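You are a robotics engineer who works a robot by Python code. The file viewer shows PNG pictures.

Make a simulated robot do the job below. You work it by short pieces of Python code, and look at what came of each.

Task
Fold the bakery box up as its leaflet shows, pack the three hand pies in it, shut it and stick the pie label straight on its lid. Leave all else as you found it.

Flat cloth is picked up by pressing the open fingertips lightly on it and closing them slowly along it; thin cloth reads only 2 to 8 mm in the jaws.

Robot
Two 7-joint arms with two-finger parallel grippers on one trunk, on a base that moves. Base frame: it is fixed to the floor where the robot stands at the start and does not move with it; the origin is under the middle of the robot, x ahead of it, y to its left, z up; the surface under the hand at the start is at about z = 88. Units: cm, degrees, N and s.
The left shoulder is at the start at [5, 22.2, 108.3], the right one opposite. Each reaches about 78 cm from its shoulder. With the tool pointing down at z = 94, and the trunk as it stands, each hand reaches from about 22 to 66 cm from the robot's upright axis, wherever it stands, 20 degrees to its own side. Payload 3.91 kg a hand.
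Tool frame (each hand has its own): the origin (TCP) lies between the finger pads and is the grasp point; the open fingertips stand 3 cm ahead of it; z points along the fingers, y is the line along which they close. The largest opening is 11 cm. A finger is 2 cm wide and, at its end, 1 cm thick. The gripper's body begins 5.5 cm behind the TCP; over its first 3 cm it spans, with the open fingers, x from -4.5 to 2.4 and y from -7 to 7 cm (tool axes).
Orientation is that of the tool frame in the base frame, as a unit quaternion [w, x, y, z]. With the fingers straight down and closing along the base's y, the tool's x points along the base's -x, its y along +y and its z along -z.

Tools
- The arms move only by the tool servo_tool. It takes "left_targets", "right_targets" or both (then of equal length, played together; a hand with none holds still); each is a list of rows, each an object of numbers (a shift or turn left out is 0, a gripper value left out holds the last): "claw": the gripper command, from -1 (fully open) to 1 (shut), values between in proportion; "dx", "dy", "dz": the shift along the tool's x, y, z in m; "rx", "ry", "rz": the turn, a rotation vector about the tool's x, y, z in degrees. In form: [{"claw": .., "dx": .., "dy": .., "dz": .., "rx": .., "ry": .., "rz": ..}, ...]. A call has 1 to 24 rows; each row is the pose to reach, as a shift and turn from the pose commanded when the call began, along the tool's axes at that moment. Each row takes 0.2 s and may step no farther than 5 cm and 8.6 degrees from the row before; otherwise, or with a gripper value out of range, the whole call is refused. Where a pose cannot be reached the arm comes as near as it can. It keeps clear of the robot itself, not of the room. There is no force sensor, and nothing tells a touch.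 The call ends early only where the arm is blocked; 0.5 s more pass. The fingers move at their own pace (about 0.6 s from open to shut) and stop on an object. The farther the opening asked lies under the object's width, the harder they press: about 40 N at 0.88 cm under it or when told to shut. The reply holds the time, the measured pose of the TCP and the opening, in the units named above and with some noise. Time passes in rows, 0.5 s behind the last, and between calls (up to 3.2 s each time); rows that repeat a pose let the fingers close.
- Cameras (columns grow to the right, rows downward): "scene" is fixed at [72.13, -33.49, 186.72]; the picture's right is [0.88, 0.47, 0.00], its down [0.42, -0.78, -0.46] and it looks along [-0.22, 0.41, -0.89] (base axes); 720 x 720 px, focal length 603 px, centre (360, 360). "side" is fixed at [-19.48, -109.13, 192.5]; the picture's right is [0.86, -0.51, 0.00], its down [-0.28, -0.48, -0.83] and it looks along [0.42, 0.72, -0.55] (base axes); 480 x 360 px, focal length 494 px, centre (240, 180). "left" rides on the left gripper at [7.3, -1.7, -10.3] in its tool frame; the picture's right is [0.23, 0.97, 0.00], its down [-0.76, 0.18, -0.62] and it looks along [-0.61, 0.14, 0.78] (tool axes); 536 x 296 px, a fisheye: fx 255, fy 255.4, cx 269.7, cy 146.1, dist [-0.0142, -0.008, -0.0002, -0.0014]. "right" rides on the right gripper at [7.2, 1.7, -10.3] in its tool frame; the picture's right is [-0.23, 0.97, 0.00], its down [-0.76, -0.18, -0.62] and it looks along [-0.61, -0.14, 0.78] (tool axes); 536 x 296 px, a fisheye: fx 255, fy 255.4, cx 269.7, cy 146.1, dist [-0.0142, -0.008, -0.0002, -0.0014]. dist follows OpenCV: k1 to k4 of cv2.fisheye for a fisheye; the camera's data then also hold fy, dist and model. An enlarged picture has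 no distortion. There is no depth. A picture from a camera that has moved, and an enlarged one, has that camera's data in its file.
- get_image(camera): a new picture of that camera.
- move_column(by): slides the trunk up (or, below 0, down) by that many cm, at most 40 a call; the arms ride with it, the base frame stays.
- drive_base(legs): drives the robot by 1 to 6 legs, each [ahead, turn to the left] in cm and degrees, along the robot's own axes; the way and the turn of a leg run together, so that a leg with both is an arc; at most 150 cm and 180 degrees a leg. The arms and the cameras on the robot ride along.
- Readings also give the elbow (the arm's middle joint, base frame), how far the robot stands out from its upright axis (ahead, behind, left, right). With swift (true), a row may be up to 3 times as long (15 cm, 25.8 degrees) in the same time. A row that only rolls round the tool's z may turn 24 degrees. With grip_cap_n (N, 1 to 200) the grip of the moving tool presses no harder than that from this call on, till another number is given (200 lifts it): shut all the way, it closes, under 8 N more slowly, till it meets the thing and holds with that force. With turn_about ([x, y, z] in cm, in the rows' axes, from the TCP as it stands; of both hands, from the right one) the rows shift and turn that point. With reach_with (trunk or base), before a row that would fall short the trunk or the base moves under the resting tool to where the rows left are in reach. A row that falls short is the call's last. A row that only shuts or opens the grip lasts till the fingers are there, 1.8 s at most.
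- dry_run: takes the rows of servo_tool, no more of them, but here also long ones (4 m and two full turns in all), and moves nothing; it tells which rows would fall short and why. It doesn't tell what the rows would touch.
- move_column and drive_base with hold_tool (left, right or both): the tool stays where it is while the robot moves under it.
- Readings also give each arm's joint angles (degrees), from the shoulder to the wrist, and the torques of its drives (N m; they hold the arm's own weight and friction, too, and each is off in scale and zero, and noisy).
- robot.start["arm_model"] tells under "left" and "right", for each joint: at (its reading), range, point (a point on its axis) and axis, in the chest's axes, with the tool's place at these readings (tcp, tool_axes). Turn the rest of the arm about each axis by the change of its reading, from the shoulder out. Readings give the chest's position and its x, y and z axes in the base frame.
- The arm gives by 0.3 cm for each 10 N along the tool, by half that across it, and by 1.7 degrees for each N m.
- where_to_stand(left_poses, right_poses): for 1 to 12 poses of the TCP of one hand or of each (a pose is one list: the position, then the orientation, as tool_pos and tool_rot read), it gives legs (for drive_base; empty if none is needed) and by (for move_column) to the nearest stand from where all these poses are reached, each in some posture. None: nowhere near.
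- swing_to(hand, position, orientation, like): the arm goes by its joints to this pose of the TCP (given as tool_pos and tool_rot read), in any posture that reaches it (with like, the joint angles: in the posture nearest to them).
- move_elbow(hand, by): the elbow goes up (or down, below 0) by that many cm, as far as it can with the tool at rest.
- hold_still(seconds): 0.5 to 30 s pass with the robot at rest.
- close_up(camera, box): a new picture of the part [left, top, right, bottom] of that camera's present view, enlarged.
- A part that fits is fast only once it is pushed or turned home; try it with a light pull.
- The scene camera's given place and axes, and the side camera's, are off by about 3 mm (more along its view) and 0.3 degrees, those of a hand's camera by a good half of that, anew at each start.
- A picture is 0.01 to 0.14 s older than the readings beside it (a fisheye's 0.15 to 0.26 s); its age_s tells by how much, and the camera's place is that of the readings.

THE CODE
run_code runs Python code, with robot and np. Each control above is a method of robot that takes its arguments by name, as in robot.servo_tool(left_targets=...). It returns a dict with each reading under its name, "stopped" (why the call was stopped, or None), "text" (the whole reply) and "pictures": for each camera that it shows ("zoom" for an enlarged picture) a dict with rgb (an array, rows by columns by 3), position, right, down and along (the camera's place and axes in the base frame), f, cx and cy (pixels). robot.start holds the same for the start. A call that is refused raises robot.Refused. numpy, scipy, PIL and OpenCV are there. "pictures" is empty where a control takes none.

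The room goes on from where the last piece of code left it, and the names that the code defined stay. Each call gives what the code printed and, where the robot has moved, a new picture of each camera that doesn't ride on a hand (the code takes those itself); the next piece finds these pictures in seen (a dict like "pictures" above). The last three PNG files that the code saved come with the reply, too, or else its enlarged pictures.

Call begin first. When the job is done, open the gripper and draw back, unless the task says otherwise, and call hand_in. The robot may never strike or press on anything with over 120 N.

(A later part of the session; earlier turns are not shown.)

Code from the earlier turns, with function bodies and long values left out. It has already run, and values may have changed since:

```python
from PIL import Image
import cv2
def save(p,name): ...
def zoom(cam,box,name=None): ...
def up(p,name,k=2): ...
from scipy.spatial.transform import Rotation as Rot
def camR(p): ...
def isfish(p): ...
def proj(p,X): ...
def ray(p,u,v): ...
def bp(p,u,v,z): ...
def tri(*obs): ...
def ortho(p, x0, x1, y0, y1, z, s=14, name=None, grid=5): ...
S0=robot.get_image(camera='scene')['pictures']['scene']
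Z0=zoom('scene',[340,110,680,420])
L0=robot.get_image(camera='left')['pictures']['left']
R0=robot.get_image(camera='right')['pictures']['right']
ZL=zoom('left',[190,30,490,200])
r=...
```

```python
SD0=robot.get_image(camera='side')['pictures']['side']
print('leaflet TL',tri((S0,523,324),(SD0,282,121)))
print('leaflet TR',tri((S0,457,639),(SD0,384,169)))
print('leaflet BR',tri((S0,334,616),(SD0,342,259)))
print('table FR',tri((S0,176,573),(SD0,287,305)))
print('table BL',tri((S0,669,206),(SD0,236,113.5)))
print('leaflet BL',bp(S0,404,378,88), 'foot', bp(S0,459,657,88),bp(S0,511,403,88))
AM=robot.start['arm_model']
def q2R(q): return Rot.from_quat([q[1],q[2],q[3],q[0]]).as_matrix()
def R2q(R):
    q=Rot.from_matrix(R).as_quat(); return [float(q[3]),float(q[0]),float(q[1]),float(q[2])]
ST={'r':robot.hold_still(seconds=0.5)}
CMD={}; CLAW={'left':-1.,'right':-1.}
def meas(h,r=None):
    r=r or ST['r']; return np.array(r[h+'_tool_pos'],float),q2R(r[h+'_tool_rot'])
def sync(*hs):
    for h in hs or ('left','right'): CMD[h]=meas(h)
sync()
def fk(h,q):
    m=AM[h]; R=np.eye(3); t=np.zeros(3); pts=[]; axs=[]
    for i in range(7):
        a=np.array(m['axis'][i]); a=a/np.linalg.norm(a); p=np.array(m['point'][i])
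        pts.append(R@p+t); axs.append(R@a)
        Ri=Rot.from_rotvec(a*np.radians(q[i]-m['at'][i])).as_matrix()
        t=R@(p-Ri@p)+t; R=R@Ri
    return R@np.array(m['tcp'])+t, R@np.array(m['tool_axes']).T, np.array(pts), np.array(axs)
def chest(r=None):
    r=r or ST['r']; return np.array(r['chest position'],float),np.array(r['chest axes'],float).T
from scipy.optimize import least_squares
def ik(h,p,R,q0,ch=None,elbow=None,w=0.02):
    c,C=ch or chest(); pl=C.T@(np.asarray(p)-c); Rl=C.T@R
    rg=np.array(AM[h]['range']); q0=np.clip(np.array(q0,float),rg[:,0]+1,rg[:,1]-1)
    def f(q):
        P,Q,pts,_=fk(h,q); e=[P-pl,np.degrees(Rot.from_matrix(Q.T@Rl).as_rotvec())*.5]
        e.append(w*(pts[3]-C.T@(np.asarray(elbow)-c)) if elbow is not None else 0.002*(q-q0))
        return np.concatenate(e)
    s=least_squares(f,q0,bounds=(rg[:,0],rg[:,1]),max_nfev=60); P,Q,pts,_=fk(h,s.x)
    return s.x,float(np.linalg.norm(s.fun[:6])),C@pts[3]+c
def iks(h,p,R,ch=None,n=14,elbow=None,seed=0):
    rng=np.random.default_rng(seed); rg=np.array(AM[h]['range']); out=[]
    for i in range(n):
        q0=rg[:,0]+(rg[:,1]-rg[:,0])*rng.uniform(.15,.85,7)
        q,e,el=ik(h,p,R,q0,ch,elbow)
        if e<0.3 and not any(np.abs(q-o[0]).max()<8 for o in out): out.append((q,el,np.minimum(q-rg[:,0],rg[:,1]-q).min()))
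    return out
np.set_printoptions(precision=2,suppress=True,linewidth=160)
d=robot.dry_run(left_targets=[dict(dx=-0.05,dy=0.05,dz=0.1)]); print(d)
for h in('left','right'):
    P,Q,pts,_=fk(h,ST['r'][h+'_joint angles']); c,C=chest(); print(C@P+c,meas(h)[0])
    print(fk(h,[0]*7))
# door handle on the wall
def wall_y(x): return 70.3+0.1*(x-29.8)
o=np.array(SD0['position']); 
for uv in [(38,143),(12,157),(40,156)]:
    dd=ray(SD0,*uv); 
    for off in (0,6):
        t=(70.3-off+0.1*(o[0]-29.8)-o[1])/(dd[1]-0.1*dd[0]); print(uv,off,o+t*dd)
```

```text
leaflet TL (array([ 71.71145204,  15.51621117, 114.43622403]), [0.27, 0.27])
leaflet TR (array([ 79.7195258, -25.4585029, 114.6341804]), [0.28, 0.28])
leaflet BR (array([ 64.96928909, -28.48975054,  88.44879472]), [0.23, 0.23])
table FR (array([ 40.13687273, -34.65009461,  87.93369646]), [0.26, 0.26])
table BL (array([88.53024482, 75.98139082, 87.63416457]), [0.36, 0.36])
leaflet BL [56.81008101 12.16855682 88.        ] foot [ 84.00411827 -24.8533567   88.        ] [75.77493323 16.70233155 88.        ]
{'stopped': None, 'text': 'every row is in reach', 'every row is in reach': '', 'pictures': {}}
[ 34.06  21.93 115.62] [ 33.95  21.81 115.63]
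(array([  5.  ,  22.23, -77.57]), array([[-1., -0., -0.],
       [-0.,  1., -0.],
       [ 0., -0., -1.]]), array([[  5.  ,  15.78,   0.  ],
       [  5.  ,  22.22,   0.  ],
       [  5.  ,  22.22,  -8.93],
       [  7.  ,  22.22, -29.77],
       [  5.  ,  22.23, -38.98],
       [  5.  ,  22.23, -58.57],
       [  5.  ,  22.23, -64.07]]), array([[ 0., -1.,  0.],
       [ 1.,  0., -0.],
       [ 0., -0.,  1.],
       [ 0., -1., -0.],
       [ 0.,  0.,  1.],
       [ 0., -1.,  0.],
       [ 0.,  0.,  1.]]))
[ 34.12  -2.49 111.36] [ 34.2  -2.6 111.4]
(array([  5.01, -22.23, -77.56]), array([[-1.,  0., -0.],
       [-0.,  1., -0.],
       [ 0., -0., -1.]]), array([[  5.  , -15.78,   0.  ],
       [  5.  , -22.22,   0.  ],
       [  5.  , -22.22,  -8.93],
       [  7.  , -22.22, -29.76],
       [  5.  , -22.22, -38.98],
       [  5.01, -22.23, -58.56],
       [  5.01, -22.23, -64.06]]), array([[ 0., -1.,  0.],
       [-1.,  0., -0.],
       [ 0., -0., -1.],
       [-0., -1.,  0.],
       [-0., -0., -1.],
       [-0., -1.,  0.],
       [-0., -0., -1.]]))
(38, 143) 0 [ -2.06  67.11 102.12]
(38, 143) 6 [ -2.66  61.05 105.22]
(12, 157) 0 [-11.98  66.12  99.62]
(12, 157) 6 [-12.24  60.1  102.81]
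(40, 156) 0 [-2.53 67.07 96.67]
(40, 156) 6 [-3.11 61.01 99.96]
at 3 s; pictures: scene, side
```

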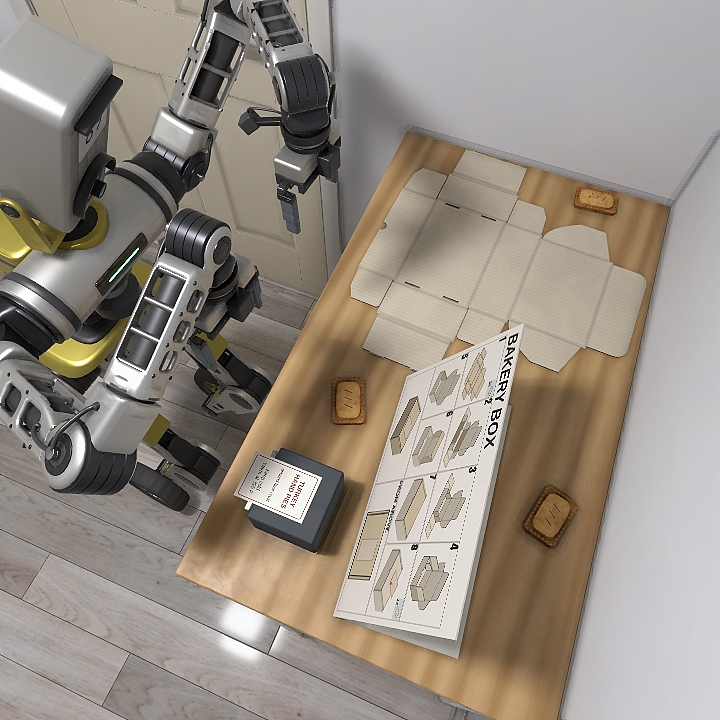

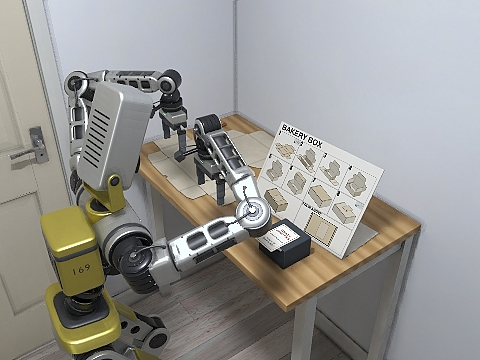

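```python
D0=np.diag([-1.,1,-1])
def Rz(a): return Rot.from_euler('z',a,degrees=True).as_matrix()
def rv(axis,a):
    axis=np.asarray(axis,float); return Rot.from_rotvec(axis/np.linalg.norm(axis)*np.radians(a)).as_matrix()
def ori(yaw,tilt=0,az=None):
    az=yaw if az is None else az
    return rv([np.sin(np.radians(az)),-np.cos(np.radians(az)),0],tilt)@Rz(yaw)@D0
print(ori(0,30)[:,2],ori(0,30,90)[:,2])
for base,hd,z in [((4,16),15,116),((4,16),15,123)]:
    ch=(np.array([*base,z],float),Rz(hd))
    print('---',base,hd,z)
    for h,p,R,el in [('left',(50,44,91),ori(6),(15,60,100)),('left',(42,44,91),ori(6),(15,60,100)),('left',(30,40,92),ori(6,40),(15,60,100)),('right',(42,30,91),ori(6),(30,-10,95)),('right',(30,36,90),ori(6,50,60),(30,-10,95)),('right',(55,28,91),ori(6,30,80),(30,-10,95))]:
        print(h,p)
        for q,e,m in iks(h,p,R,ch,n=6,elbow=el): print('   ',q.round(),e.round(),round(m))
```

```text
[ 0.5   0.   -0.87] [ 0.    0.5  -0.87]
--- (4, 16) 15 116
left (50, 44, 91)
    [  60.   23.  -53.   80.   57. -106.   33.] [ 24.  55. 103.] 9
    [  60.   23.  -53.   80. -123.  106. -147.] [ 24.  55. 103.] 9
left (42, 44, 91)
    [  50.   34.  -49.  103.   60. -111.   42.] [ 19.  59. 101.] 4
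    [  50.   34.  -48.  103. -120.  111. -138.] [ 19.  59. 101.] 4
left (30, 40, 92)
right (42, 30, 91)
    [  53.    0.  -58.   90.   49. -115.   78.] [38.  4. 99.] 0
    [  53.    0.  -58.   90. -131.  115. -102.] [38.  4. 99.] 0
right (30, 36, 90)
    [ 35.   8. -81. 122.   2. -81. 101.] [32. -2. 92.] 22
    [  78.    3. -112.  122. -164.   74.  -34.] [ 43.   4. 109.] 0
right (55, 28, 91)
    [ 46.  11. -39.  85.  50. -87.  52.] [37. -3. 97.] 28
    [  46.   11.  -39.   85. -130.   87. -128.] [37. -3. 97.] 28
--- (4, 16) 15 123
left (50, 44, 91)
    [  50.   19.  -47.   75.   46. -101.   27.] [ 23.  53. 106.] 14
    [  50.   19.  -47.   75. -134.  101. -153.] [ 23.  53. 106.] 14
left (42, 44, 91)
    [  39.   29.  -44.   98.   48. -106.   35.] [ 17.  56. 103.] 9
    [  39.   29.  -44.   98. -132.  106. -145.] [ 17.  56. 103.] 9
left (30, 40, 92)
    [ 31.  59. -79. 144.   1. -79.  77.] [  5.  65. 108.] 0
right (42, 30, 91)
    [  41.   -2.  -53.   86.   33. -111.   68.] [ 33.   4. 101.] 4
    [  41.   -2.  -53.   86. -147.  111. -112.] [ 33.   4. 101.] 4
right (30, 36, 90)
    [ 26.  11. -82. 113.  -6. -68. 100.] [29. -4. 97.] 31
right (55, 28, 91)
    [ 39.   8. -36.  79.  43. -81.  45.] [ 34.  -2. 101.] 31
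    [  39.    8.  -36.   79. -137.   81. -135.] [ 34.  -2. 101.] 27
at 3 s; pictures: none, as the robot has not moved
```

```python
from scipy.spatial.transform import Slerp
def w2c(w): return float(np.clip(1-w/5.5,-1,1))
def upd(r): ST['r']=r; return r
def interp(p0,R0,p1,R1,ds,da):
    ang=np.degrees(np.linalg.norm(Rot.from_matrix(R0.T@R1).as_rotvec()))
    n=int(max(1,np.ceil(np.linalg.norm(p1-p0)/ds-1e-6),np.ceil(ang/da-1e-6))); return n
def lerp(p0,R0,p1,R1,t):
    return p0+(p1-p0)*t, R0@Rot.from_rotvec(Rot.from_matrix(R0.T@R1).as_rotvec()*t).as_matrix()
def err(h):
    p,R=meas(h); return p-CMD[h][0], np.degrees(Rot.from_matrix(R@CMD[h][1].T).as_rotvec())
def show(*hs):
    r=ST['r']
    for h in hs or ('left','right'):
        e,a=err(h); print(h[0].upper(),'p',meas(h)[0],'err',e,'ang',a.round(1),'w',r[h+'_gripper_width'],'elb',np.round(r[h+'_elbow']),'q',np.round(r[h+'_joint angles']).astype(int))
class Stop(Exception): pass
def mkrows(h,seq,p0,R0):
    rows=[]
    for p,R,c in seq:
        d=R0.T@(p-p0)/100; a=np.degrees(Rot.from_matrix(R0.T@R).as_rotvec())
        rows.append(dict(dx=float(d[0]),dy=float(d[1]),dz=float(d[2]),rx=float(a[0]),ry=float(a[1]),rz=float(a[2]),claw=float(c)))
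    return rows
def go(L=None,R=None,ds=2.5,da=6,cap=None,chunk=24,dry=False,quiet=True,**kw):
    """L,R: a waypoint (p,R[,width]) or a list of them; None entries keep the last value"""
    W={}
    for h,w in (('left',L),('right',R)):
        if w is not None: W[h]=w if isinstance(w,list) else [w]
    N=max(len(w) for w in W.values()); cur={h:(CMD[h][0].copy(),CMD[h][1].copy(),CLAW[h]) for h in W}; seq={h:[] for h in W}
    for i in range(N):
        nx={}
        for h,w in W.items():
            x=w[i] if i<len(w) and w[i] is not None else (None,None)
            nx[h]=(cur[h][0] if x[0] is None else np.asarray(x[0],float),cur[h][1] if x[1] is None else x[1],cur[h][2] if len(x)<3 or x[2] is None else w2c(x[2]))
        n=max(interp(cur[h][0],cur[h][1],nx[h][0],nx[h][1],ds,da) for h in W)
        for h in W:
            for k in range(1,n+1):
                p,Q=lerp(cur[h][0],cur[h][1],nx[h][0],nx[h][1],k/n); seq[h].append((p,Q,cur[h][2]+(nx[h][2]-cur[h][2])*k/n))
        cur=nx
    M=len(next(iter(seq.values())))
    if dry:
        idx=np.unique(np.linspace(0,M-1,min(M,24)).round().astype(int))
        t=robot.dry_run(**{h+'_targets':mkrows(h,[seq[h][i] for i in idx],*CMD[h]) for h in W})['text']; print('dry:',t); return t
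    for s in range(0,M,chunk):
        a={h+'_targets':mkrows(h,seq[h][s:s+chunk],*CMD[h]) for h in W}
        if cap is not None: a['grip_cap_n']=cap
        r=upd(robot.servo_tool(**a,**kw))
        for h in W: p,Q,c=seq[h][s:s+chunk][-1]; CMD[h]=(p,Q); CLAW[h]=c
        if r['stopped']:
            print('STOPPED',r['stopped']); show(); sync(*W); raise Stop(r['stopped'])
        for h in W:
            if np.linalg.norm(err(h)[0])>1.2: print(r['text'][:400]); show(); raise Stop('far off')
    if not quiet: show(*W)
    return r
def g1(h,w,**k): return go(**{'L' if h=='left' else 'R':w},**k)
def grip(h,w,cap=None): return g1(h,(None,None,w),cap=cap)
def swing(h,p,R,like=None):
    a=dict(hand=h,position=[float(x) for x in p],orientation=R2q(R))
    if like is not None: a['like']=[float(x) for x in like]
    r=upd(robot.swing_to(**a)); 
    if r['stopped']: print('STOPPED',r['stopped'])
    sync(h); print('swing miss',meas(h)[0]-np.asarray(p)); return r
def column(by,**k):
    r=upd(robot.move_column(by=by,**k)); sync(); print(r['stopped'],r['chest position'],r['trunk travel left (down, up)'])
def drive(legs,**k):
    r=upd(robot.drive_base(legs=legs,**k)); sync(); print(r['stopped'],r['robot x, y, heading'],r['stands out'])
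column(14); show()
sol=iks('left',(36,16,108),ori(0,15),elbow=(15,40,105),n=6); print(sol)
sol2=iks('right',(36,-14,108),ori(0,15),elbow=(15,-40,105),n=6); print(sol2)
```

```text
None [-0.04, 0.01, 121.92] [-46.5, 1.7]
L p [ 34.08  21.83 129.48] err [0. 0. 0.] ang [0. 0. 0.] w 11.0 elb [ 12.  40. 144.] q [-14 140  45 104 142 -95  43]
R p [ 34.04  -2.57 125.24] err [0. 0. 0.] ang [0. 0. 0.] w 11.01 elb [ 33. -28. 131.] q [107  15 -65  98 -68 115 -89]
[(array([  64.15,   42.36,  -51.24,  132.61,   72.8 , -115.  ,   76.24]), array([ 26.24,  41.14, 113.  ]), np.float64(1.4210854715202004e-14)), (array([-66.  , 130.02,  74.46, 132.6 , -91.58,  79.74, -98.01]), array([ 24.02,  43.78, 129.81]), np.float64(2.1316282072803006e-13))]
[(array([  66.65,   38.77,  -54.65,  131.46,   72.53, -115.  ,   79.54]), array([ 27.66, -39.58, 113.38]), np.float64(1.4210854715202004e-14)), (array([-66.  , 134.63,  74.71, 131.45, -91.11,  79.19, -94.66]), array([ 25.53, -42.03, 130.5 ]), np.float64(1.4210854715202004e-14))]
at 5 s; pictures: scene, side
```

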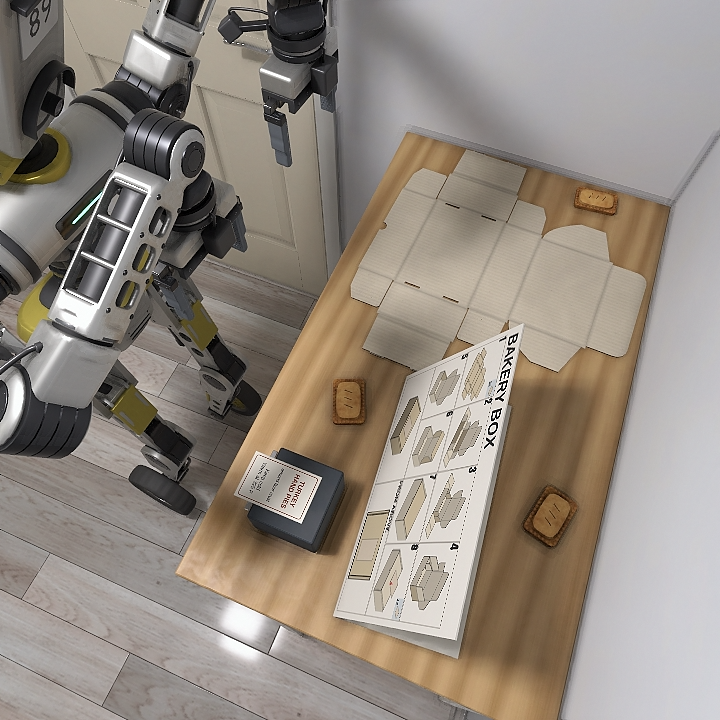

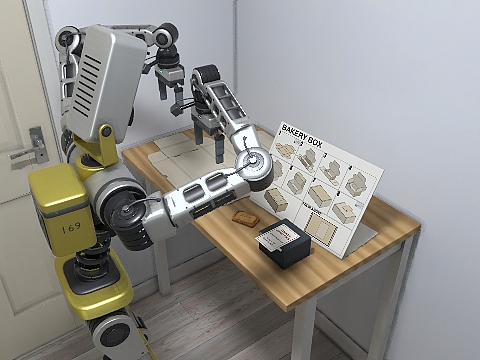

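```python
q,e,el=ik('right',(36,-16,106),ori(0,25),[55,30,-50,125,60,-100,70],elbow=(15,-40,105)); print(q,e,el)
swing('right',(36,-16,106),ori(0,25),like=q)
q,e,el=ik('left',(36,16,106),ori(0,25),[55,30,-50,125,60,-100,70],elbow=(15,40,105)); print(q,e,el)
swing('left',(36,16,106),ori(0,25),like=q)
show(); print(ST['r']['stands out'])
```

```text
[  53.44   41.94  -48.14  139.87   55.5  -115.     73.32] 0.007610853756072335 [ 24.34 -40.99 109.21]
swing miss [ 0.02 -0.01  0.  ]
[  52.78   41.73  -48.14  139.9    54.75 -115.     73.12] 0.007669208869502717 [ 24.25  40.96 109.2 ]
swing miss [-0.11  0.02  0.01]
L p [ 35.89  16.02 106.01] err [0. 0. 0.] ang [0. 0. 0.] w 11.0 elb [ 24.  42. 111.] q [  56   44  -52  140   56 -112   76]
R p [ 36.02 -15.97 106.04] err [0.   0.04 0.04] ang [ 0.   0.1 -0. ] w 11.01 elb [ 25. -42. 111.] q [  57   44  -53  140   57 -111   76]
[38.2, 29.3, 48.9, 49.0]
at 14 s; pictures: scene, side
```

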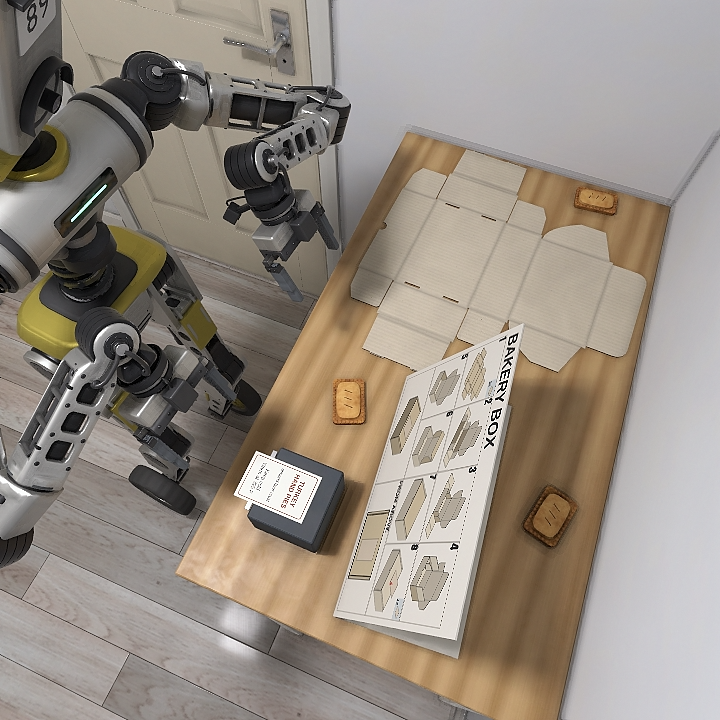

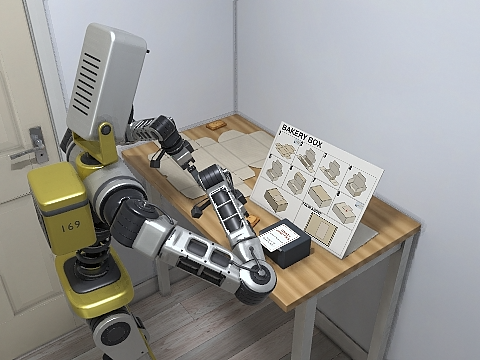

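```python
S=seen['scene']; SD=seen['side']
print(tri((S,226,39),(SD,11,157)),tri((S,272,47),(SD,38,154)))
for p,t in [((44,12,106),40),((46,14,108),55),((48,14,108),45),((44,10,108),55)]:
    for el in [(18,28,98),(20,32,102)]:
        q,e,E=ik('left',p,ori(0,t),ST['r']['left_joint angles'],elbow=el); print(p,t,q.round(),round(e,2),E.round())
```

```text
(array([-12.37,  62.05, 101.57]), [0.28, 0.28]) (array([-3.36, 66.29, 98.85]), [0.68, 0.68])
(44, 12, 106) 40 [  34.   15.  -34.  129.   10. -115.   40.] 0.01 [23. 29. 99.]
(44, 12, 106) 40 [  37.   20.  -38.  129.   15. -114.   47.] 0.0 [ 24.  31. 101.]
(46, 14, 108) 55 [  25.   13.  -28.  133.   -3. -100.   30.] 0.0 [19. 28. 97.]
(46, 14, 108) 55 [  32.   24.  -36.  133.    4. -100.   43.] 0.0 [ 21.  33. 100.]
(48, 14, 108) 45 [  32.   10.  -24.  125.    4. -109.   27.] 0.0 [22. 27. 98.]
(48, 14, 108) 45 [  38.   20.  -32.  125.   13. -107.   39.] 0.0 [ 24.  31. 101.]
(44, 10, 108) 55 [  28.   12.  -38.  134.   -8. -105.   37.] 0.0 [20. 27. 97.]
(44, 10, 108) 55 [  36.   21.  -46.  134.    0. -106.   50.] 0.0 [ 23.  32. 100.]
at 14 s; pictures: none, as the robot has not moved
```

```python
swing('left',(44,10,108),ori(0,55),like=[28,12,-38,134,-8,-105,37]); show('left'); print(ST['r']['stands out'])
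if ST['r']['stands out'][2]<39:
    drive([[-8,0],[0,45],[21,0],[0,-30]]); show()
```

```text
swing miss [ 0.08 -0.01  0.08]
L p [ 44.08   9.99 108.08] err [0. 0. 0.] ang [0. 0. 0.] w 11.0 elb [ 28.  38. 112.] q [  65   36  -74  134   20 -101   80]
[47.1, 29.3, 44.4, 49.0]
at 16 s; pictures: scene, side
```

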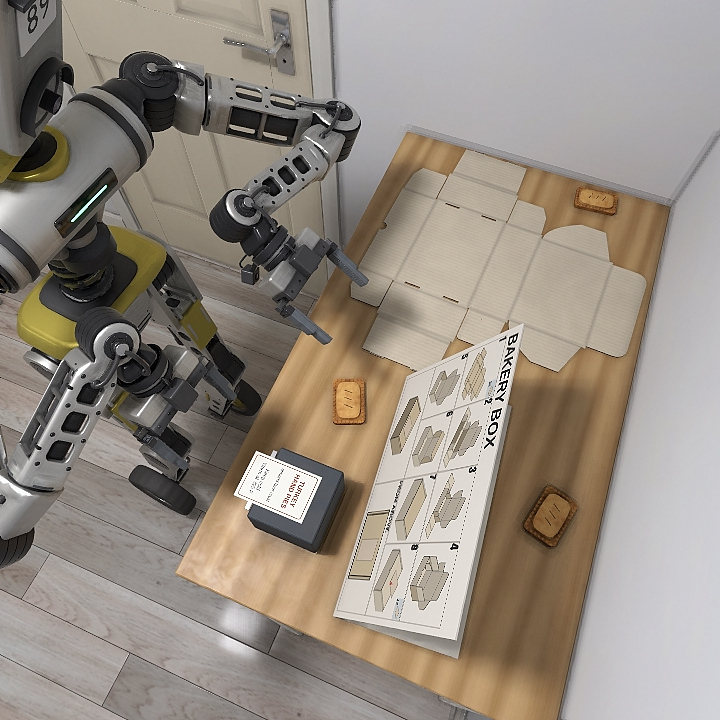

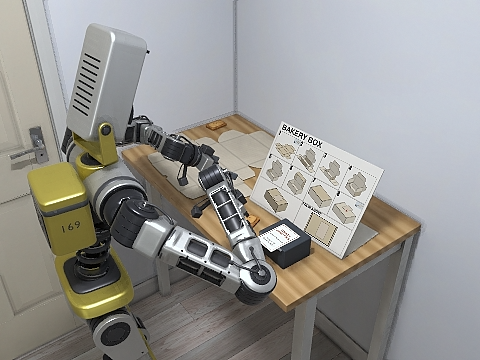

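```python
def elbow(h,by):
    r=upd(robot.move_elbow(hand=h,by=by)); print(r['stopped']); show(h)
elbow('left',-14); print(ST['r']['stands out'])
if ST['r']['stands out'][2]<39:
    drive([[-8,0],[0,45],[21,0],[0,-30]]); show()
```

```text
None
L p [ 44.07  10.01 108.05] err [-0.01  0.02 -0.03] ang [ 0.1  0.1 -0.1] w 11.0 elb [22. 30. 99.] q [  33   17  -42  134   -3 -106   44]
[47.0, 29.3, 36.6, 49.0]
None [6.91, 14.88, 14.4] [47.0, 29.3, 36.9, 48.9]
L p [ 47.58  35.23 108.06] err [0. 0. 0.] ang [0. 0. 0.] w 11.0 elb [21. 49. 99.] q [  33   18  -42  134   -3 -106   44]
R p [ 46.31   8.06 105.98] err [0. 0. 0.] ang [0. 0. 0.] w 11.01 elb [ 42. -20. 111.] q [  57   44  -53  140   57 -111   76]
at 23 s; pictures: scene, side
```

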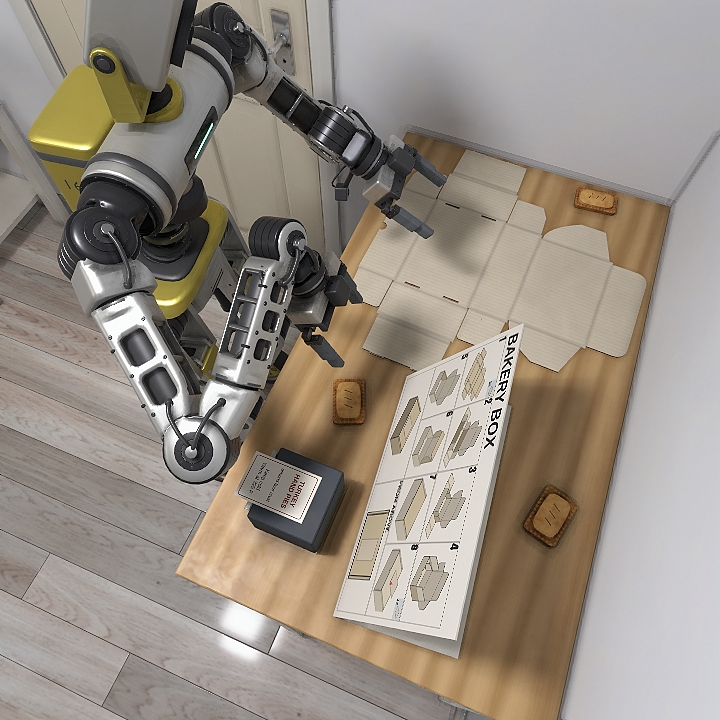

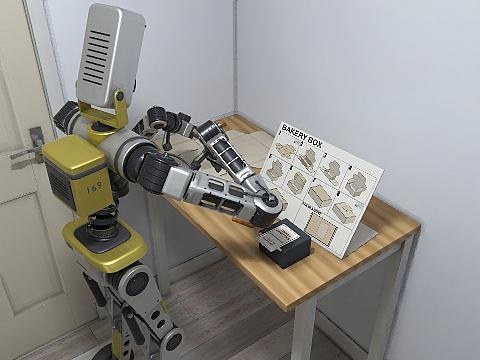

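```python
BX=np.array([52.7,42.4]); BYAW=3.1
go(L=((50,42.4,100),ori(BYAW),8)); show('left')
go(L=((52.7,42.4,92.2),None)); show('left')
def probe(h,d,step=0.1,n=25,thr=0.08,verbose=True):
    d=np.asarray(d,float); d/=np.linalg.norm(d); e0=err(h)[0]@d
    for i in range(n):
        g1(h,(CMD[h][0]+d*step,None)); e=e0-err(h)[0]@d
        if verbose: print(i,meas(h)[0],err(h)[0],round(e,3),np.array(ST['r'][h+'_joint torques']))
        if e>thr: return True
    return False
probe('left',(0,0,-1),step=0.15,n=12,thr=0.15)
```

```text
L p [ 50.03  42.5  100.  ] err [0.03 0.1  0.  ] ang [ 0.1  0.3 -0. ] w 7.99 elb [ 26.  55. 108.] q [  55   26  -44   91   56 -115   34]
L p [52.76 42.31 92.42] err [ 0.06 -0.09  0.22] ang [ 0.1  0.2 -0. ] w 7.99 elb [ 26.  54. 107.] q [  55   25  -55   80   56 -100   31]
0 [52.67 42.42 92.25] [-0.03  0.02  0.2 ] -0.02 [12.93 -0.59  4.75  2.87 -0.04  0.1   0.04]
1 [52.75 42.39 92.  ] [ 0.05 -0.01  0.1 ] -0.12 [12.86 -0.41  5.    2.57 -0.04  0.14  0.02]
2 [52.78 42.35 91.88] [ 0.08 -0.05  0.13] -0.09 [12.61 -0.43  4.57  2.89 -0.09  0.16  0.01]
3 [52.65 42.38 91.55] [-0.05 -0.02 -0.05] -0.27 [12.62 -0.51  4.83  2.85 -0.05  0.14  0.02]
4 [52.7  42.33 91.57] [ 0.   -0.07  0.12] -0.1 [12.72 -0.31  4.72  2.84 -0.03  0.13  0.03]
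5 [52.81 42.31 91.26] [ 0.11 -0.09 -0.04] -0.26 [12.68 -0.29  4.59  2.6  -0.13  0.23  0.  ]
6 [52.81 42.31 91.25] [ 0.11 -0.09  0.1 ] -0.12 [10.88  1.02  4.16  2.32 -0.23  0.05 -0.04]
7 [52.8  42.31 91.25] [ 0.1  -0.09  0.25] 0.03 [10.4   0.62  3.55  1.64 -0.34  0.23 -0.02]
8 [52.8  42.31 91.24] [ 0.1  -0.09  0.39] 0.17 [ 9.88 -0.73  2.61  1.14 -0.13  0.46  0.01]
at 31 s; pictures: scene, side
```

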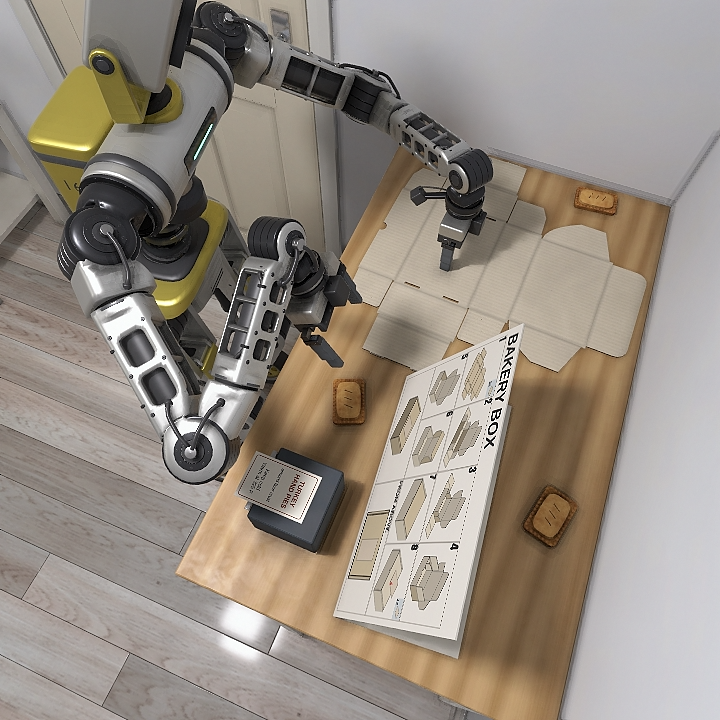

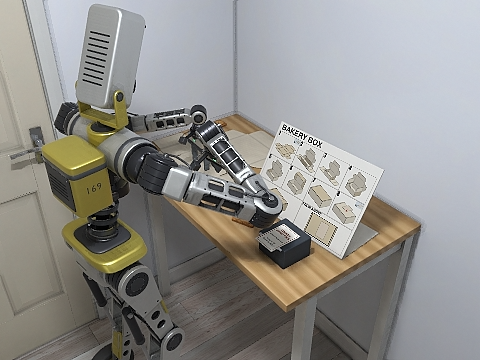

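```python
TY=5.7; U=Rz(TY)@np.array([1.,0,0]); V=Rz(TY)@np.array([0,1.,0]); Zv=np.array([0,0,1.])
go(L=((49,41.2,90.85),ori(BYAW)),ds=1.0); show('left')
go(L=((41.0,39.5,90.85),ori(TY)),ds=1.0); show('left')
Z=zoom('scene',[300,120,620,440]); ortho(Z,20,85,5,75,88.25,s=13,name='a.png');
```

```text
L p [49.12 41.21 91.28] err [0.12 0.01 0.43] ang [ 0.1 -0.3  0.1] w 7.99 elb [ 24.  55. 106.] q [  50   29  -54   91   55 -101   36]
L p [41.28 39.4  91.34] err [ 0.28 -0.1   0.49] ang [-0.1 -0.5 -0.1] w 7.98 elb [ 20.  58. 104.] q [  42   37  -54  111   55 -103   49]
at 34 s; pictures: scene, side, a.png
```

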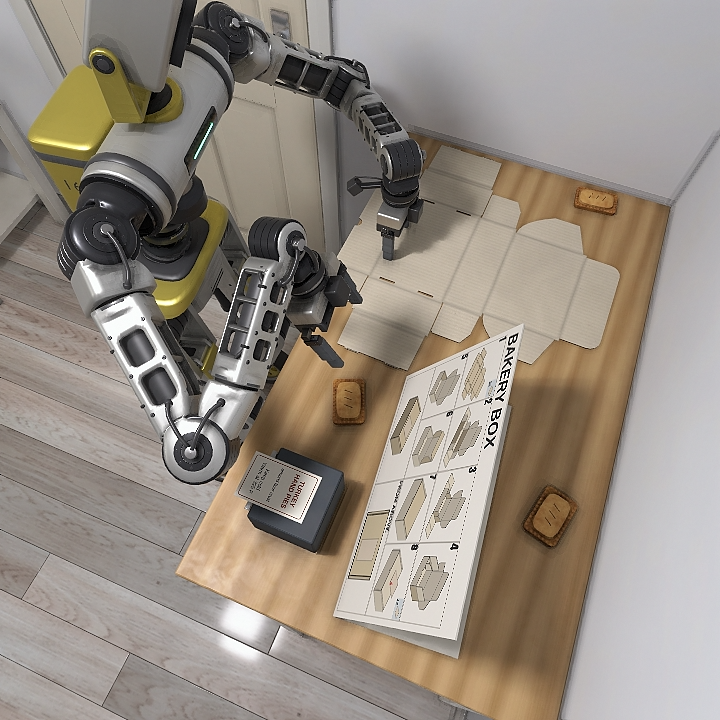

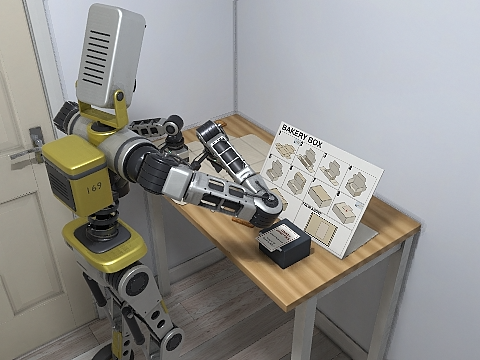

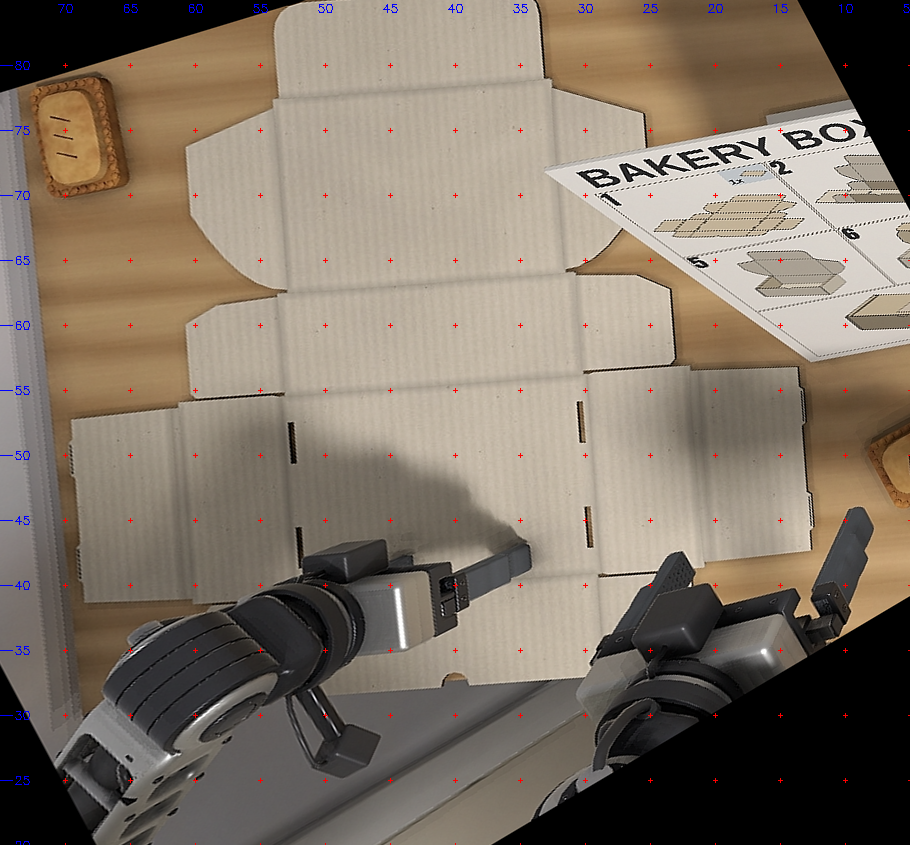

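```python
def scene_top(z=88.25,box=(300,120,620,440)):
    Z=zoom('scene',list(box)); return ortho(Z,20,85,5,75,z,s=13,grid=0)
def track(a,b,x,y,hw=4):
    r=int((85-x)*13); c=int((75-y)*13); h=int(hw*13)
    T=cv2.cvtColor(a[r-h:r+h,c-h:c+h],cv2.COLOR_RGB2GRAY); m=cv2.matchTemplate(cv2.cvtColor(b,cv2.COLOR_RGB2GRAY),T,cv2.TM_CCOEFF_NORMED)
    _,v,_,l=cv2.minMaxLoc(m); return np.array([-(l[1]+h-r)/13,-(l[0]+h-c)/13]).round(2),round(v,2)
go(L=((41,39.5,93),None)); go(L=((52.5,41.4,93),None)); go(L=((52.5,41.4,90.9),None),ds=0.7); show('left')
A=scene_top()
go(L=((50.5,41.1,90.9),None),ds=0.25); show('left'); B=scene_top(); print(track(A,B,77,53),track(A,B,78,32))
go(L=((50.5,41.1,91.1),None),ds=0.25)
go(L=((48.5,40.8,91.1),None),ds=0.25); show('left'); B=scene_top(); print(track(A,B,77,53),track(A,B,78,32))
```

```text
L p [52.52 41.26 91.14] err [ 0.02 -0.14  0.24] ang [-0.1 -0.  -0.2] w 7.98 elb [ 26.  54. 107.] q [ 55  25 -58  80  56 -98  35]
L p [50.79 40.99 91.31] err [ 0.29 -0.11  0.41] ang [ 0.  -0.3 -0.2] w 7.98 elb [ 25.  55. 107.] q [ 53  28 -58  86  56 -99  38]
(array([-1.  , -0.15]), 0.96) (array([-1.08, -0.15]), 0.95)
L p [48.76 40.64 91.35] err [ 0.26 -0.16  0.25] ang [ 0.1 -0.3  0. ] w 7.99 elb [ 24.  56. 106.] q [  51   30  -57   92   56 -100   41]
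(array([-2.15, -0.38]), 0.92) (array([-2.15, -0.38]), 0.85)
at 42 s; pictures: scene, side, 058_zoom.png, 060_zoom.png, 063_zoom.png
```

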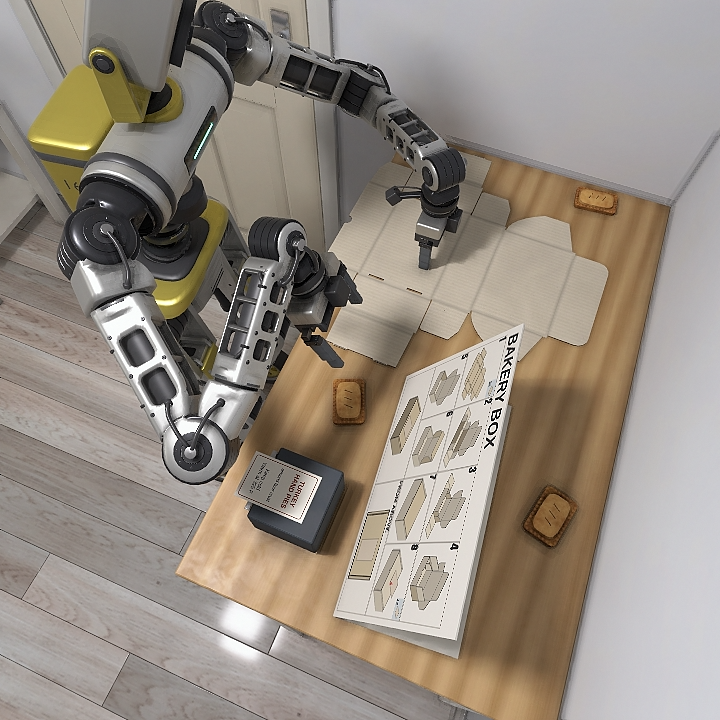

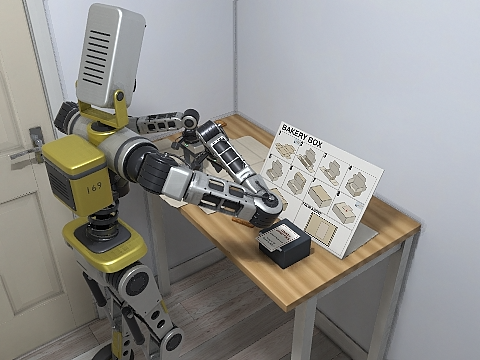

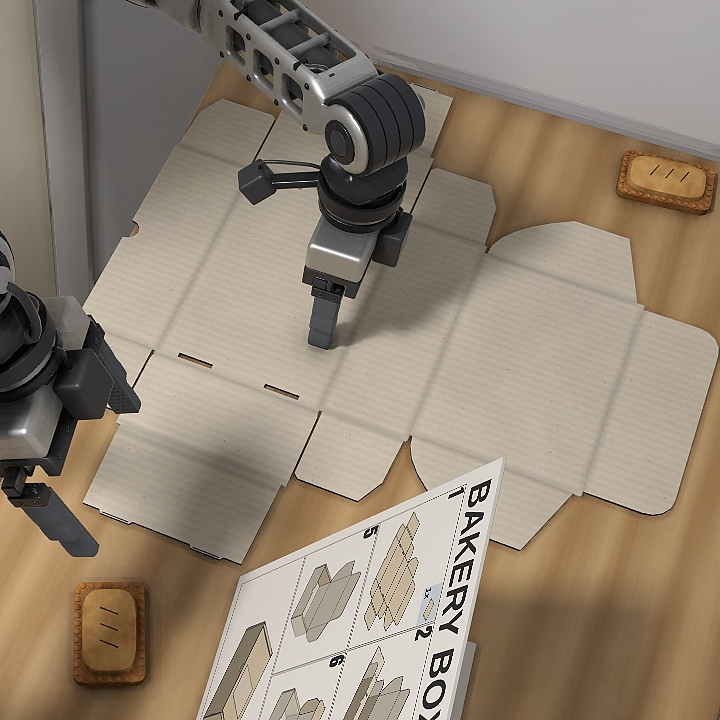

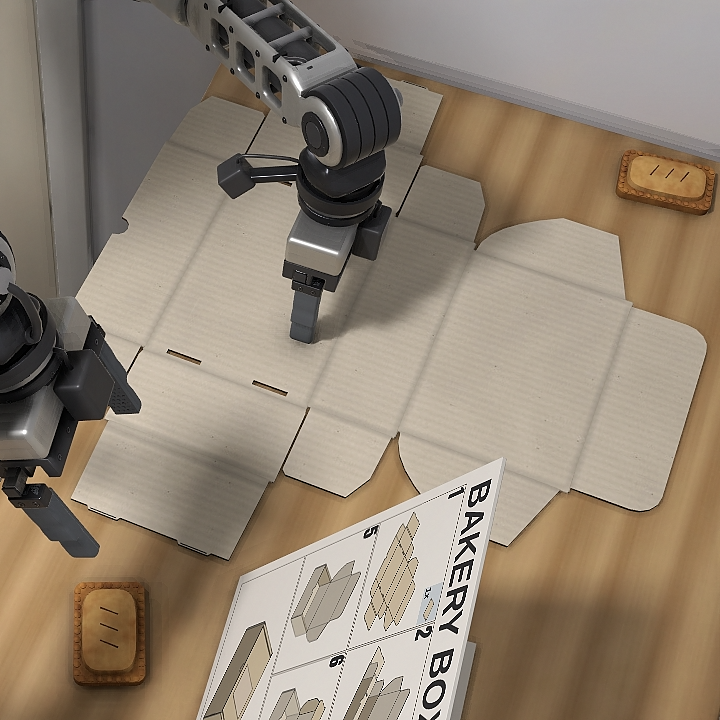

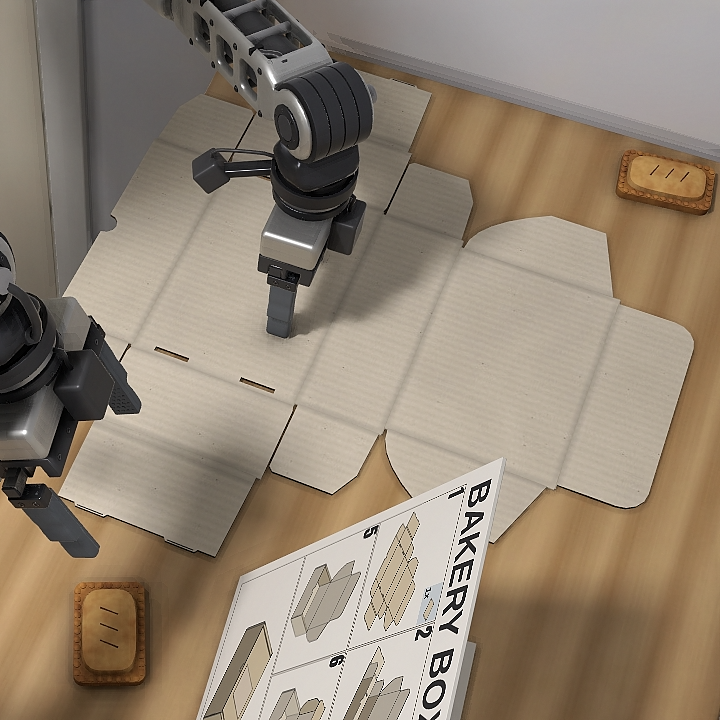

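```python
go(L=((41.0,38.6,91.0),ori(TY+4)),ds=0.6); show('left')
def orthoB(p,c,yaw,u0,u1,v0,v1,z,s=16,name=None,grid=5):
    q=dict(p); Rm=Rz(yaw); c3=np.array([c[0],c[1],0.])
    q['position']=Rm.T@(np.asarray(p['position'])-c3)
    for k in('right','down','along'): q[k]=Rm.T@np.asarray(p[k])
    return ortho(q,u0,u1,v0,v1,z,s,name,grid)
orthoB(Z0,(52.6,42.3),3.1,-18,41,-31,31,88.25,s=18,name='a.png')
Z=zoom('scene',[290,110,610,430]); ortho(Z,20,85,5,75,88.25,s=12,name='b.png');
```

```text
L p [41.26 38.58 91.3 ] err [ 0.26 -0.02  0.3 ] ang [ 0.  -0.  -0.3] w 7.99 elb [ 20.  58. 105.] q [  43   37  -57  111   56 -102   55]
at 45 s; pictures: scene, side, a.png, b.png
```

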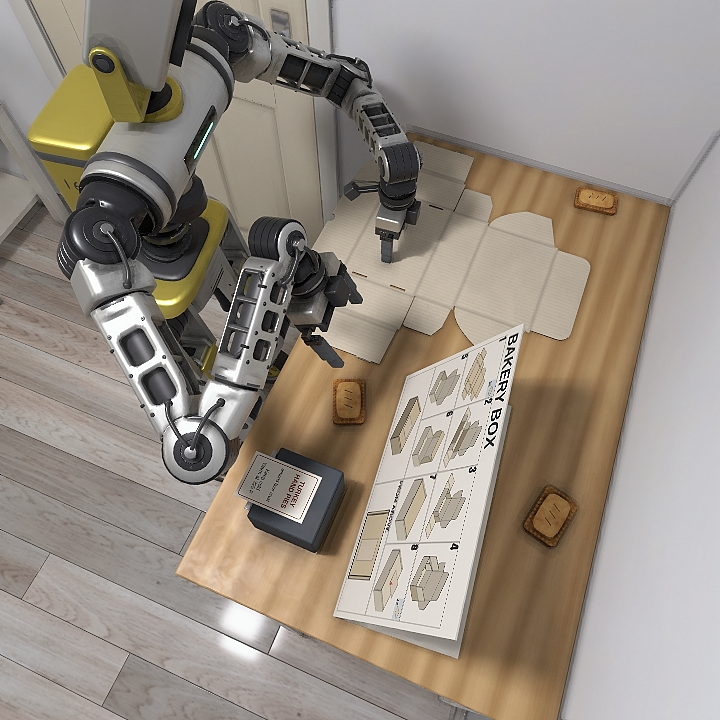

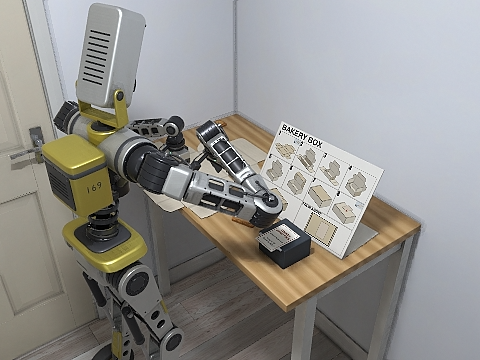

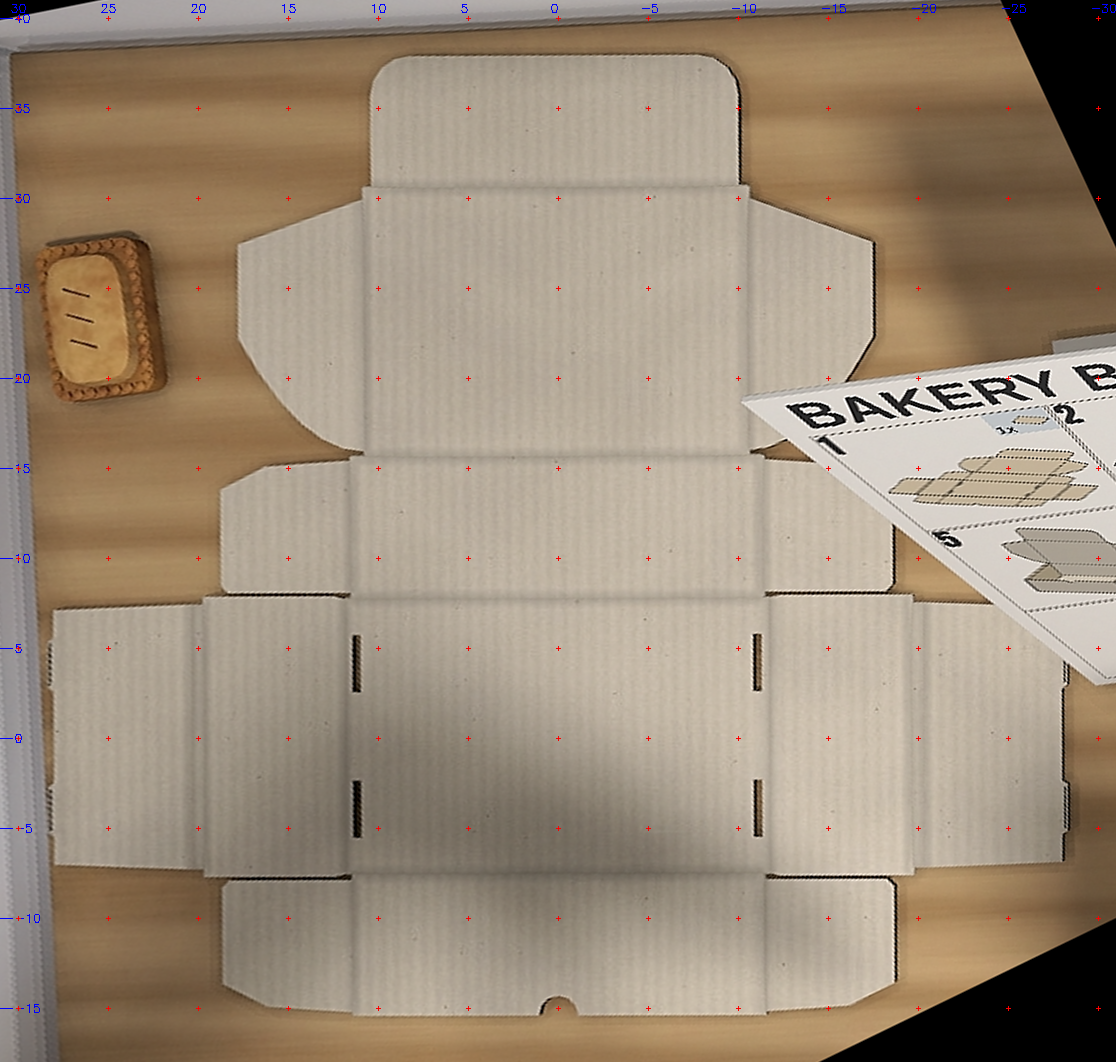

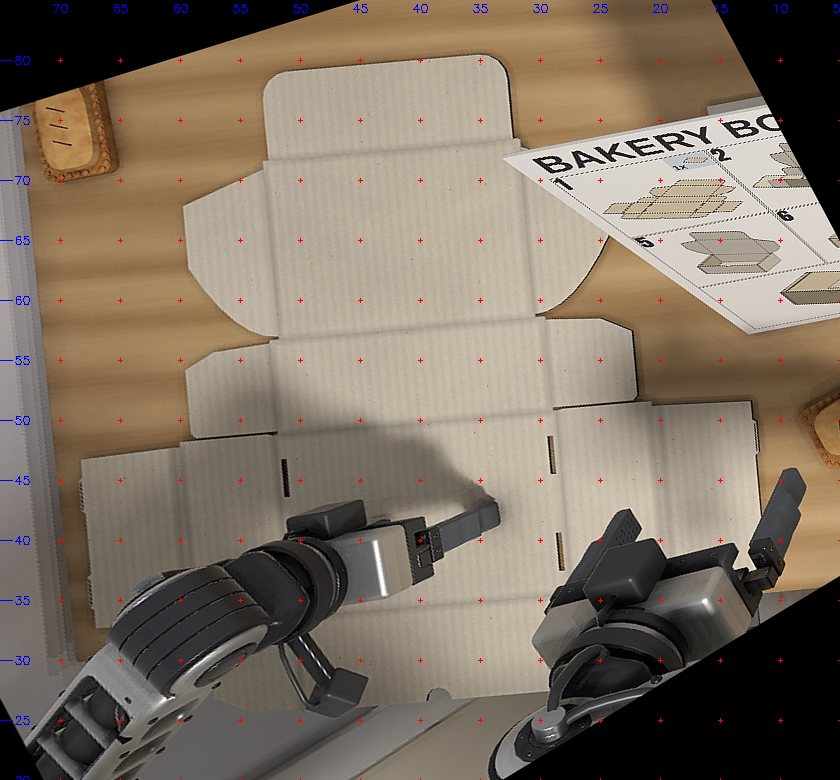

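```python
BOX=dict(c=np.array([42.13,39.8]),yaw=4.9,z=88.2)
def B(u,v,h): return np.array([*BOX['c'],BOX['z']])+Rz(BOX['yaw'])@np.array([u,v,h],float)
def toB(p): return Rz(BOX['yaw']).T@(np.asarray(p)-np.array([*BOX['c'],BOX['z']]))
def oB(yaw=0,tilt=0,az=None): return ori(BOX['yaw']+yaw,tilt,None if az is None else BOX['yaw']+az)
# panels in flat coordinates: name: (parent, hinge point, hinge axis, polygon)
PAN={'base':(None,None,None,[(-7.7,-11.7),(7.7,-11.7),(7.7,11.7),(-7.7,11.7)]),
 'F':('base',(-7.7,0),(0,1,0),[(-7.7,-11.4),(-15.45,-11.4),(-15.45,-1),(-14.4,0),(-15.45,1),(-15.45,11.4),(-7.7,11.4)]),
 'K':('base',(7.7,0),(0,-1,0),[(7.7,-11.4),(15.6,-11.4),(15.6,11.4),(7.7,11.4)]),
 'lid':('K',(15.6,0),(0,-1,0),[(15.6,-10.65),(30.5,-10.65),(30.5,10.65),(15.6,10.65)]),
 'T':('lid',(30.5,0),(0,-1,0),[(30.5,-10.2),(35.9,-10.2),(37.3,-9.6),(37.9,-8.2),(37.9,8.2),(37.3,9.6),(35.9,10.2),(30.5,10.2)])}
for n,s in (('L',1),('R',-1)):
    PAN['FE'+n]=('F',(0,11.4*s),(s,0,0),[(-7.95,11.4*s),(-7.95,18.3*s),(-8.4,18.75*s),(-13.7,18.75*s),(-15,16.2*s),(-15.3,11.4*s)])
    PAN['KE'+n]=('K',(0,11.4*s),(s,0,0),[(7.95,11.4*s),(7.95,18.3*s),(8.4,18.75*s),(13.7,18.75*s),(15,16.2*s),(15.3,11.4*s)])
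    PAN['S'+n]=('base',(0,11.7*s),(s,0,0),[(-7.75,11.7*s),(-7.75,19.65*s),(7.75,19.65*s),(7.75,11.7*s)])
    PAN['P'+n]=('S'+n,(0,19.65*s),(s,0,0),[(-7.35,19.65*s),(-7.35,20.3*s),(7.35,20.3*s),(7.35,19.65*s)])
    PAN['I'+n]=('P'+n,(0,20.3*s),(s,0,0),[(-7.35,20.3*s),(-7.1,28.05*s),(7.1,28.05*s),(7.35,20.3*s)])
    PAN['W'+n]=('lid',(0,10.65*s),(s,0,0),[(15.8,10.65*s),(16.3,12.7*s),(17.8,14.7*s),(22.1,17.7*s),(27.4,17.7*s),(29.8,10.65*s)])
ANG={k:0. for k in PAN}
def ptf(n,A):
    par,hp,ax,_=PAN[n]
    if par is None: return np.eye(3),np.zeros(3)
    R,t=ptf(par,A); Ri=rv(ax,A[n]); hp=np.array([*hp,0.]); return R@Ri,R@(hp-Ri@hp)+t
def PP(n,u,v,w=0,A=None):
    R,t=ptf(n,A or ANG); return B(*(R@np.array([u,v,w],float)+t))
def overlay(p,name=None,A=None,k=1,only=None):
    im=np.ascontiguousarray(cv2.resize(np.asarray(p['rgb']).astype(np.uint8),None,fx=k,fy=k,interpolation=cv2.INTER_CUBIC))
    for n in only or PAN:
        pl=np.array([PP(n,*x,A=A) for x in PAN[n][3]]); pl=np.vstack([pl,pl[:1]])
        pts=np.vstack([np.linspace(pl[i],pl[i+1],6) for i in range(len(pl)-1)]); uv=proj(p,pts)*k
        if np.abs(uv).max()<5000: cv2.polylines(im,[((uv-.5)*16).astype(np.int32)],False,(0,160,255),1,cv2.LINE_AA,4)
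    if name: Image.fromarray(im).save(name)
    return im
def zoomat(cam,X,half,name=None):
    p0=S0 if cam=='scene' else SD0; u,v=proj(p0,X); W,H=(720,720) if cam=='scene' else (480,360); hv=half*H/W
    u=np.clip(u,half,W-half); v=np.clip(v,hv,H-hv)
    return zoom(cam,[int(u-half),int(v-hv),int(u+half),int(v+hv)],name)
def tiny(): Image.new('RGB',(8,8)).save('t.png')
def tcp(X,R,off=(0,0,3)): return np.asarray(X)-R@np.array(off,float)
go(L=((41,38.6,93),None)); go(L=(B(2.5,6,4.5),oB(0),4)); go(L=(B(2.5,6,2.75),None),ds=0.6); show('left')
Rr=oB(25,40)
def arcF(th,r=6.3,v=-6): return B(-7.7-r*np.cos(np.radians(th)),v,r*np.sin(np.radians(th)))
p1=tcp(B(-18,-7,8),Rr,(-1,0,3)); p2=tcp(B(-17,-7,-2.2),Rr,(-1,0,3)); p3=tcp(arcF(-20),Rr,(-1,0,3))
print(p1,p2,p3)
go(R=[(p1+[3,-5,4],Rr,0),(p1,Rr),(p2,Rr),(p3,Rr)],dry=True)
for p in (p1,p2,p3): print(ik('right',p,Rr,ST['r']['right_joint angles']))
overlay(zoomat('scene',B(5,0,0),140),'a.png');
```

```text
L p [44.17 45.99 91.41] err [ 0.06 -0.    0.46] ang [ 0.  -0.1  0.3] w 4.0 elb [ 19.  60. 108.] q [ 47  43 -56 102  61 -97  38]
[22.46 29.94 97.86] [23.45 30.03 87.66] [26.74 31.32 87.7 ]
dry: right hand would fall short: row 2, 3, 4, 5, 6, 7, 8, 9, 10, 11, 12, 13, 14, 15, 16, 17, 18, 19, 20, 21 (row 2: joint 4 at its end (1 is at the shoulder); short by 0.7 cm and 1.0 degrees; no clear posture reaches the last pose from here; it does with the base -10.0 cm ahead and 0.0 to the left; it does with the tool turned by [-15.0, 26.0, 0.0] degrees about the base axes; with reach_with the robot looks for a place from which the rows are in reach)
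(array([  72.1 ,  -22.99, -109.33,  122.63,   38.37, -115.  ,  125.94]), 0.0021636591425161205, array([ 38.8 ,  13.5 , 113.62]))
(array([  38.25,   -6.79, -110.9 ,  111.94,   -1.82, -109.07,   97.93]), 0.0013400390863193181, array([33.42,  3.92, 98.95]))
(array([  40.66,   -4.92, -106.72,  110.05,    0.23, -104.59,   94.78]), 0.001275182689241334, array([34.78,  3.31, 99.69]))
at 48 s; pictures: scene, side, a.png
```

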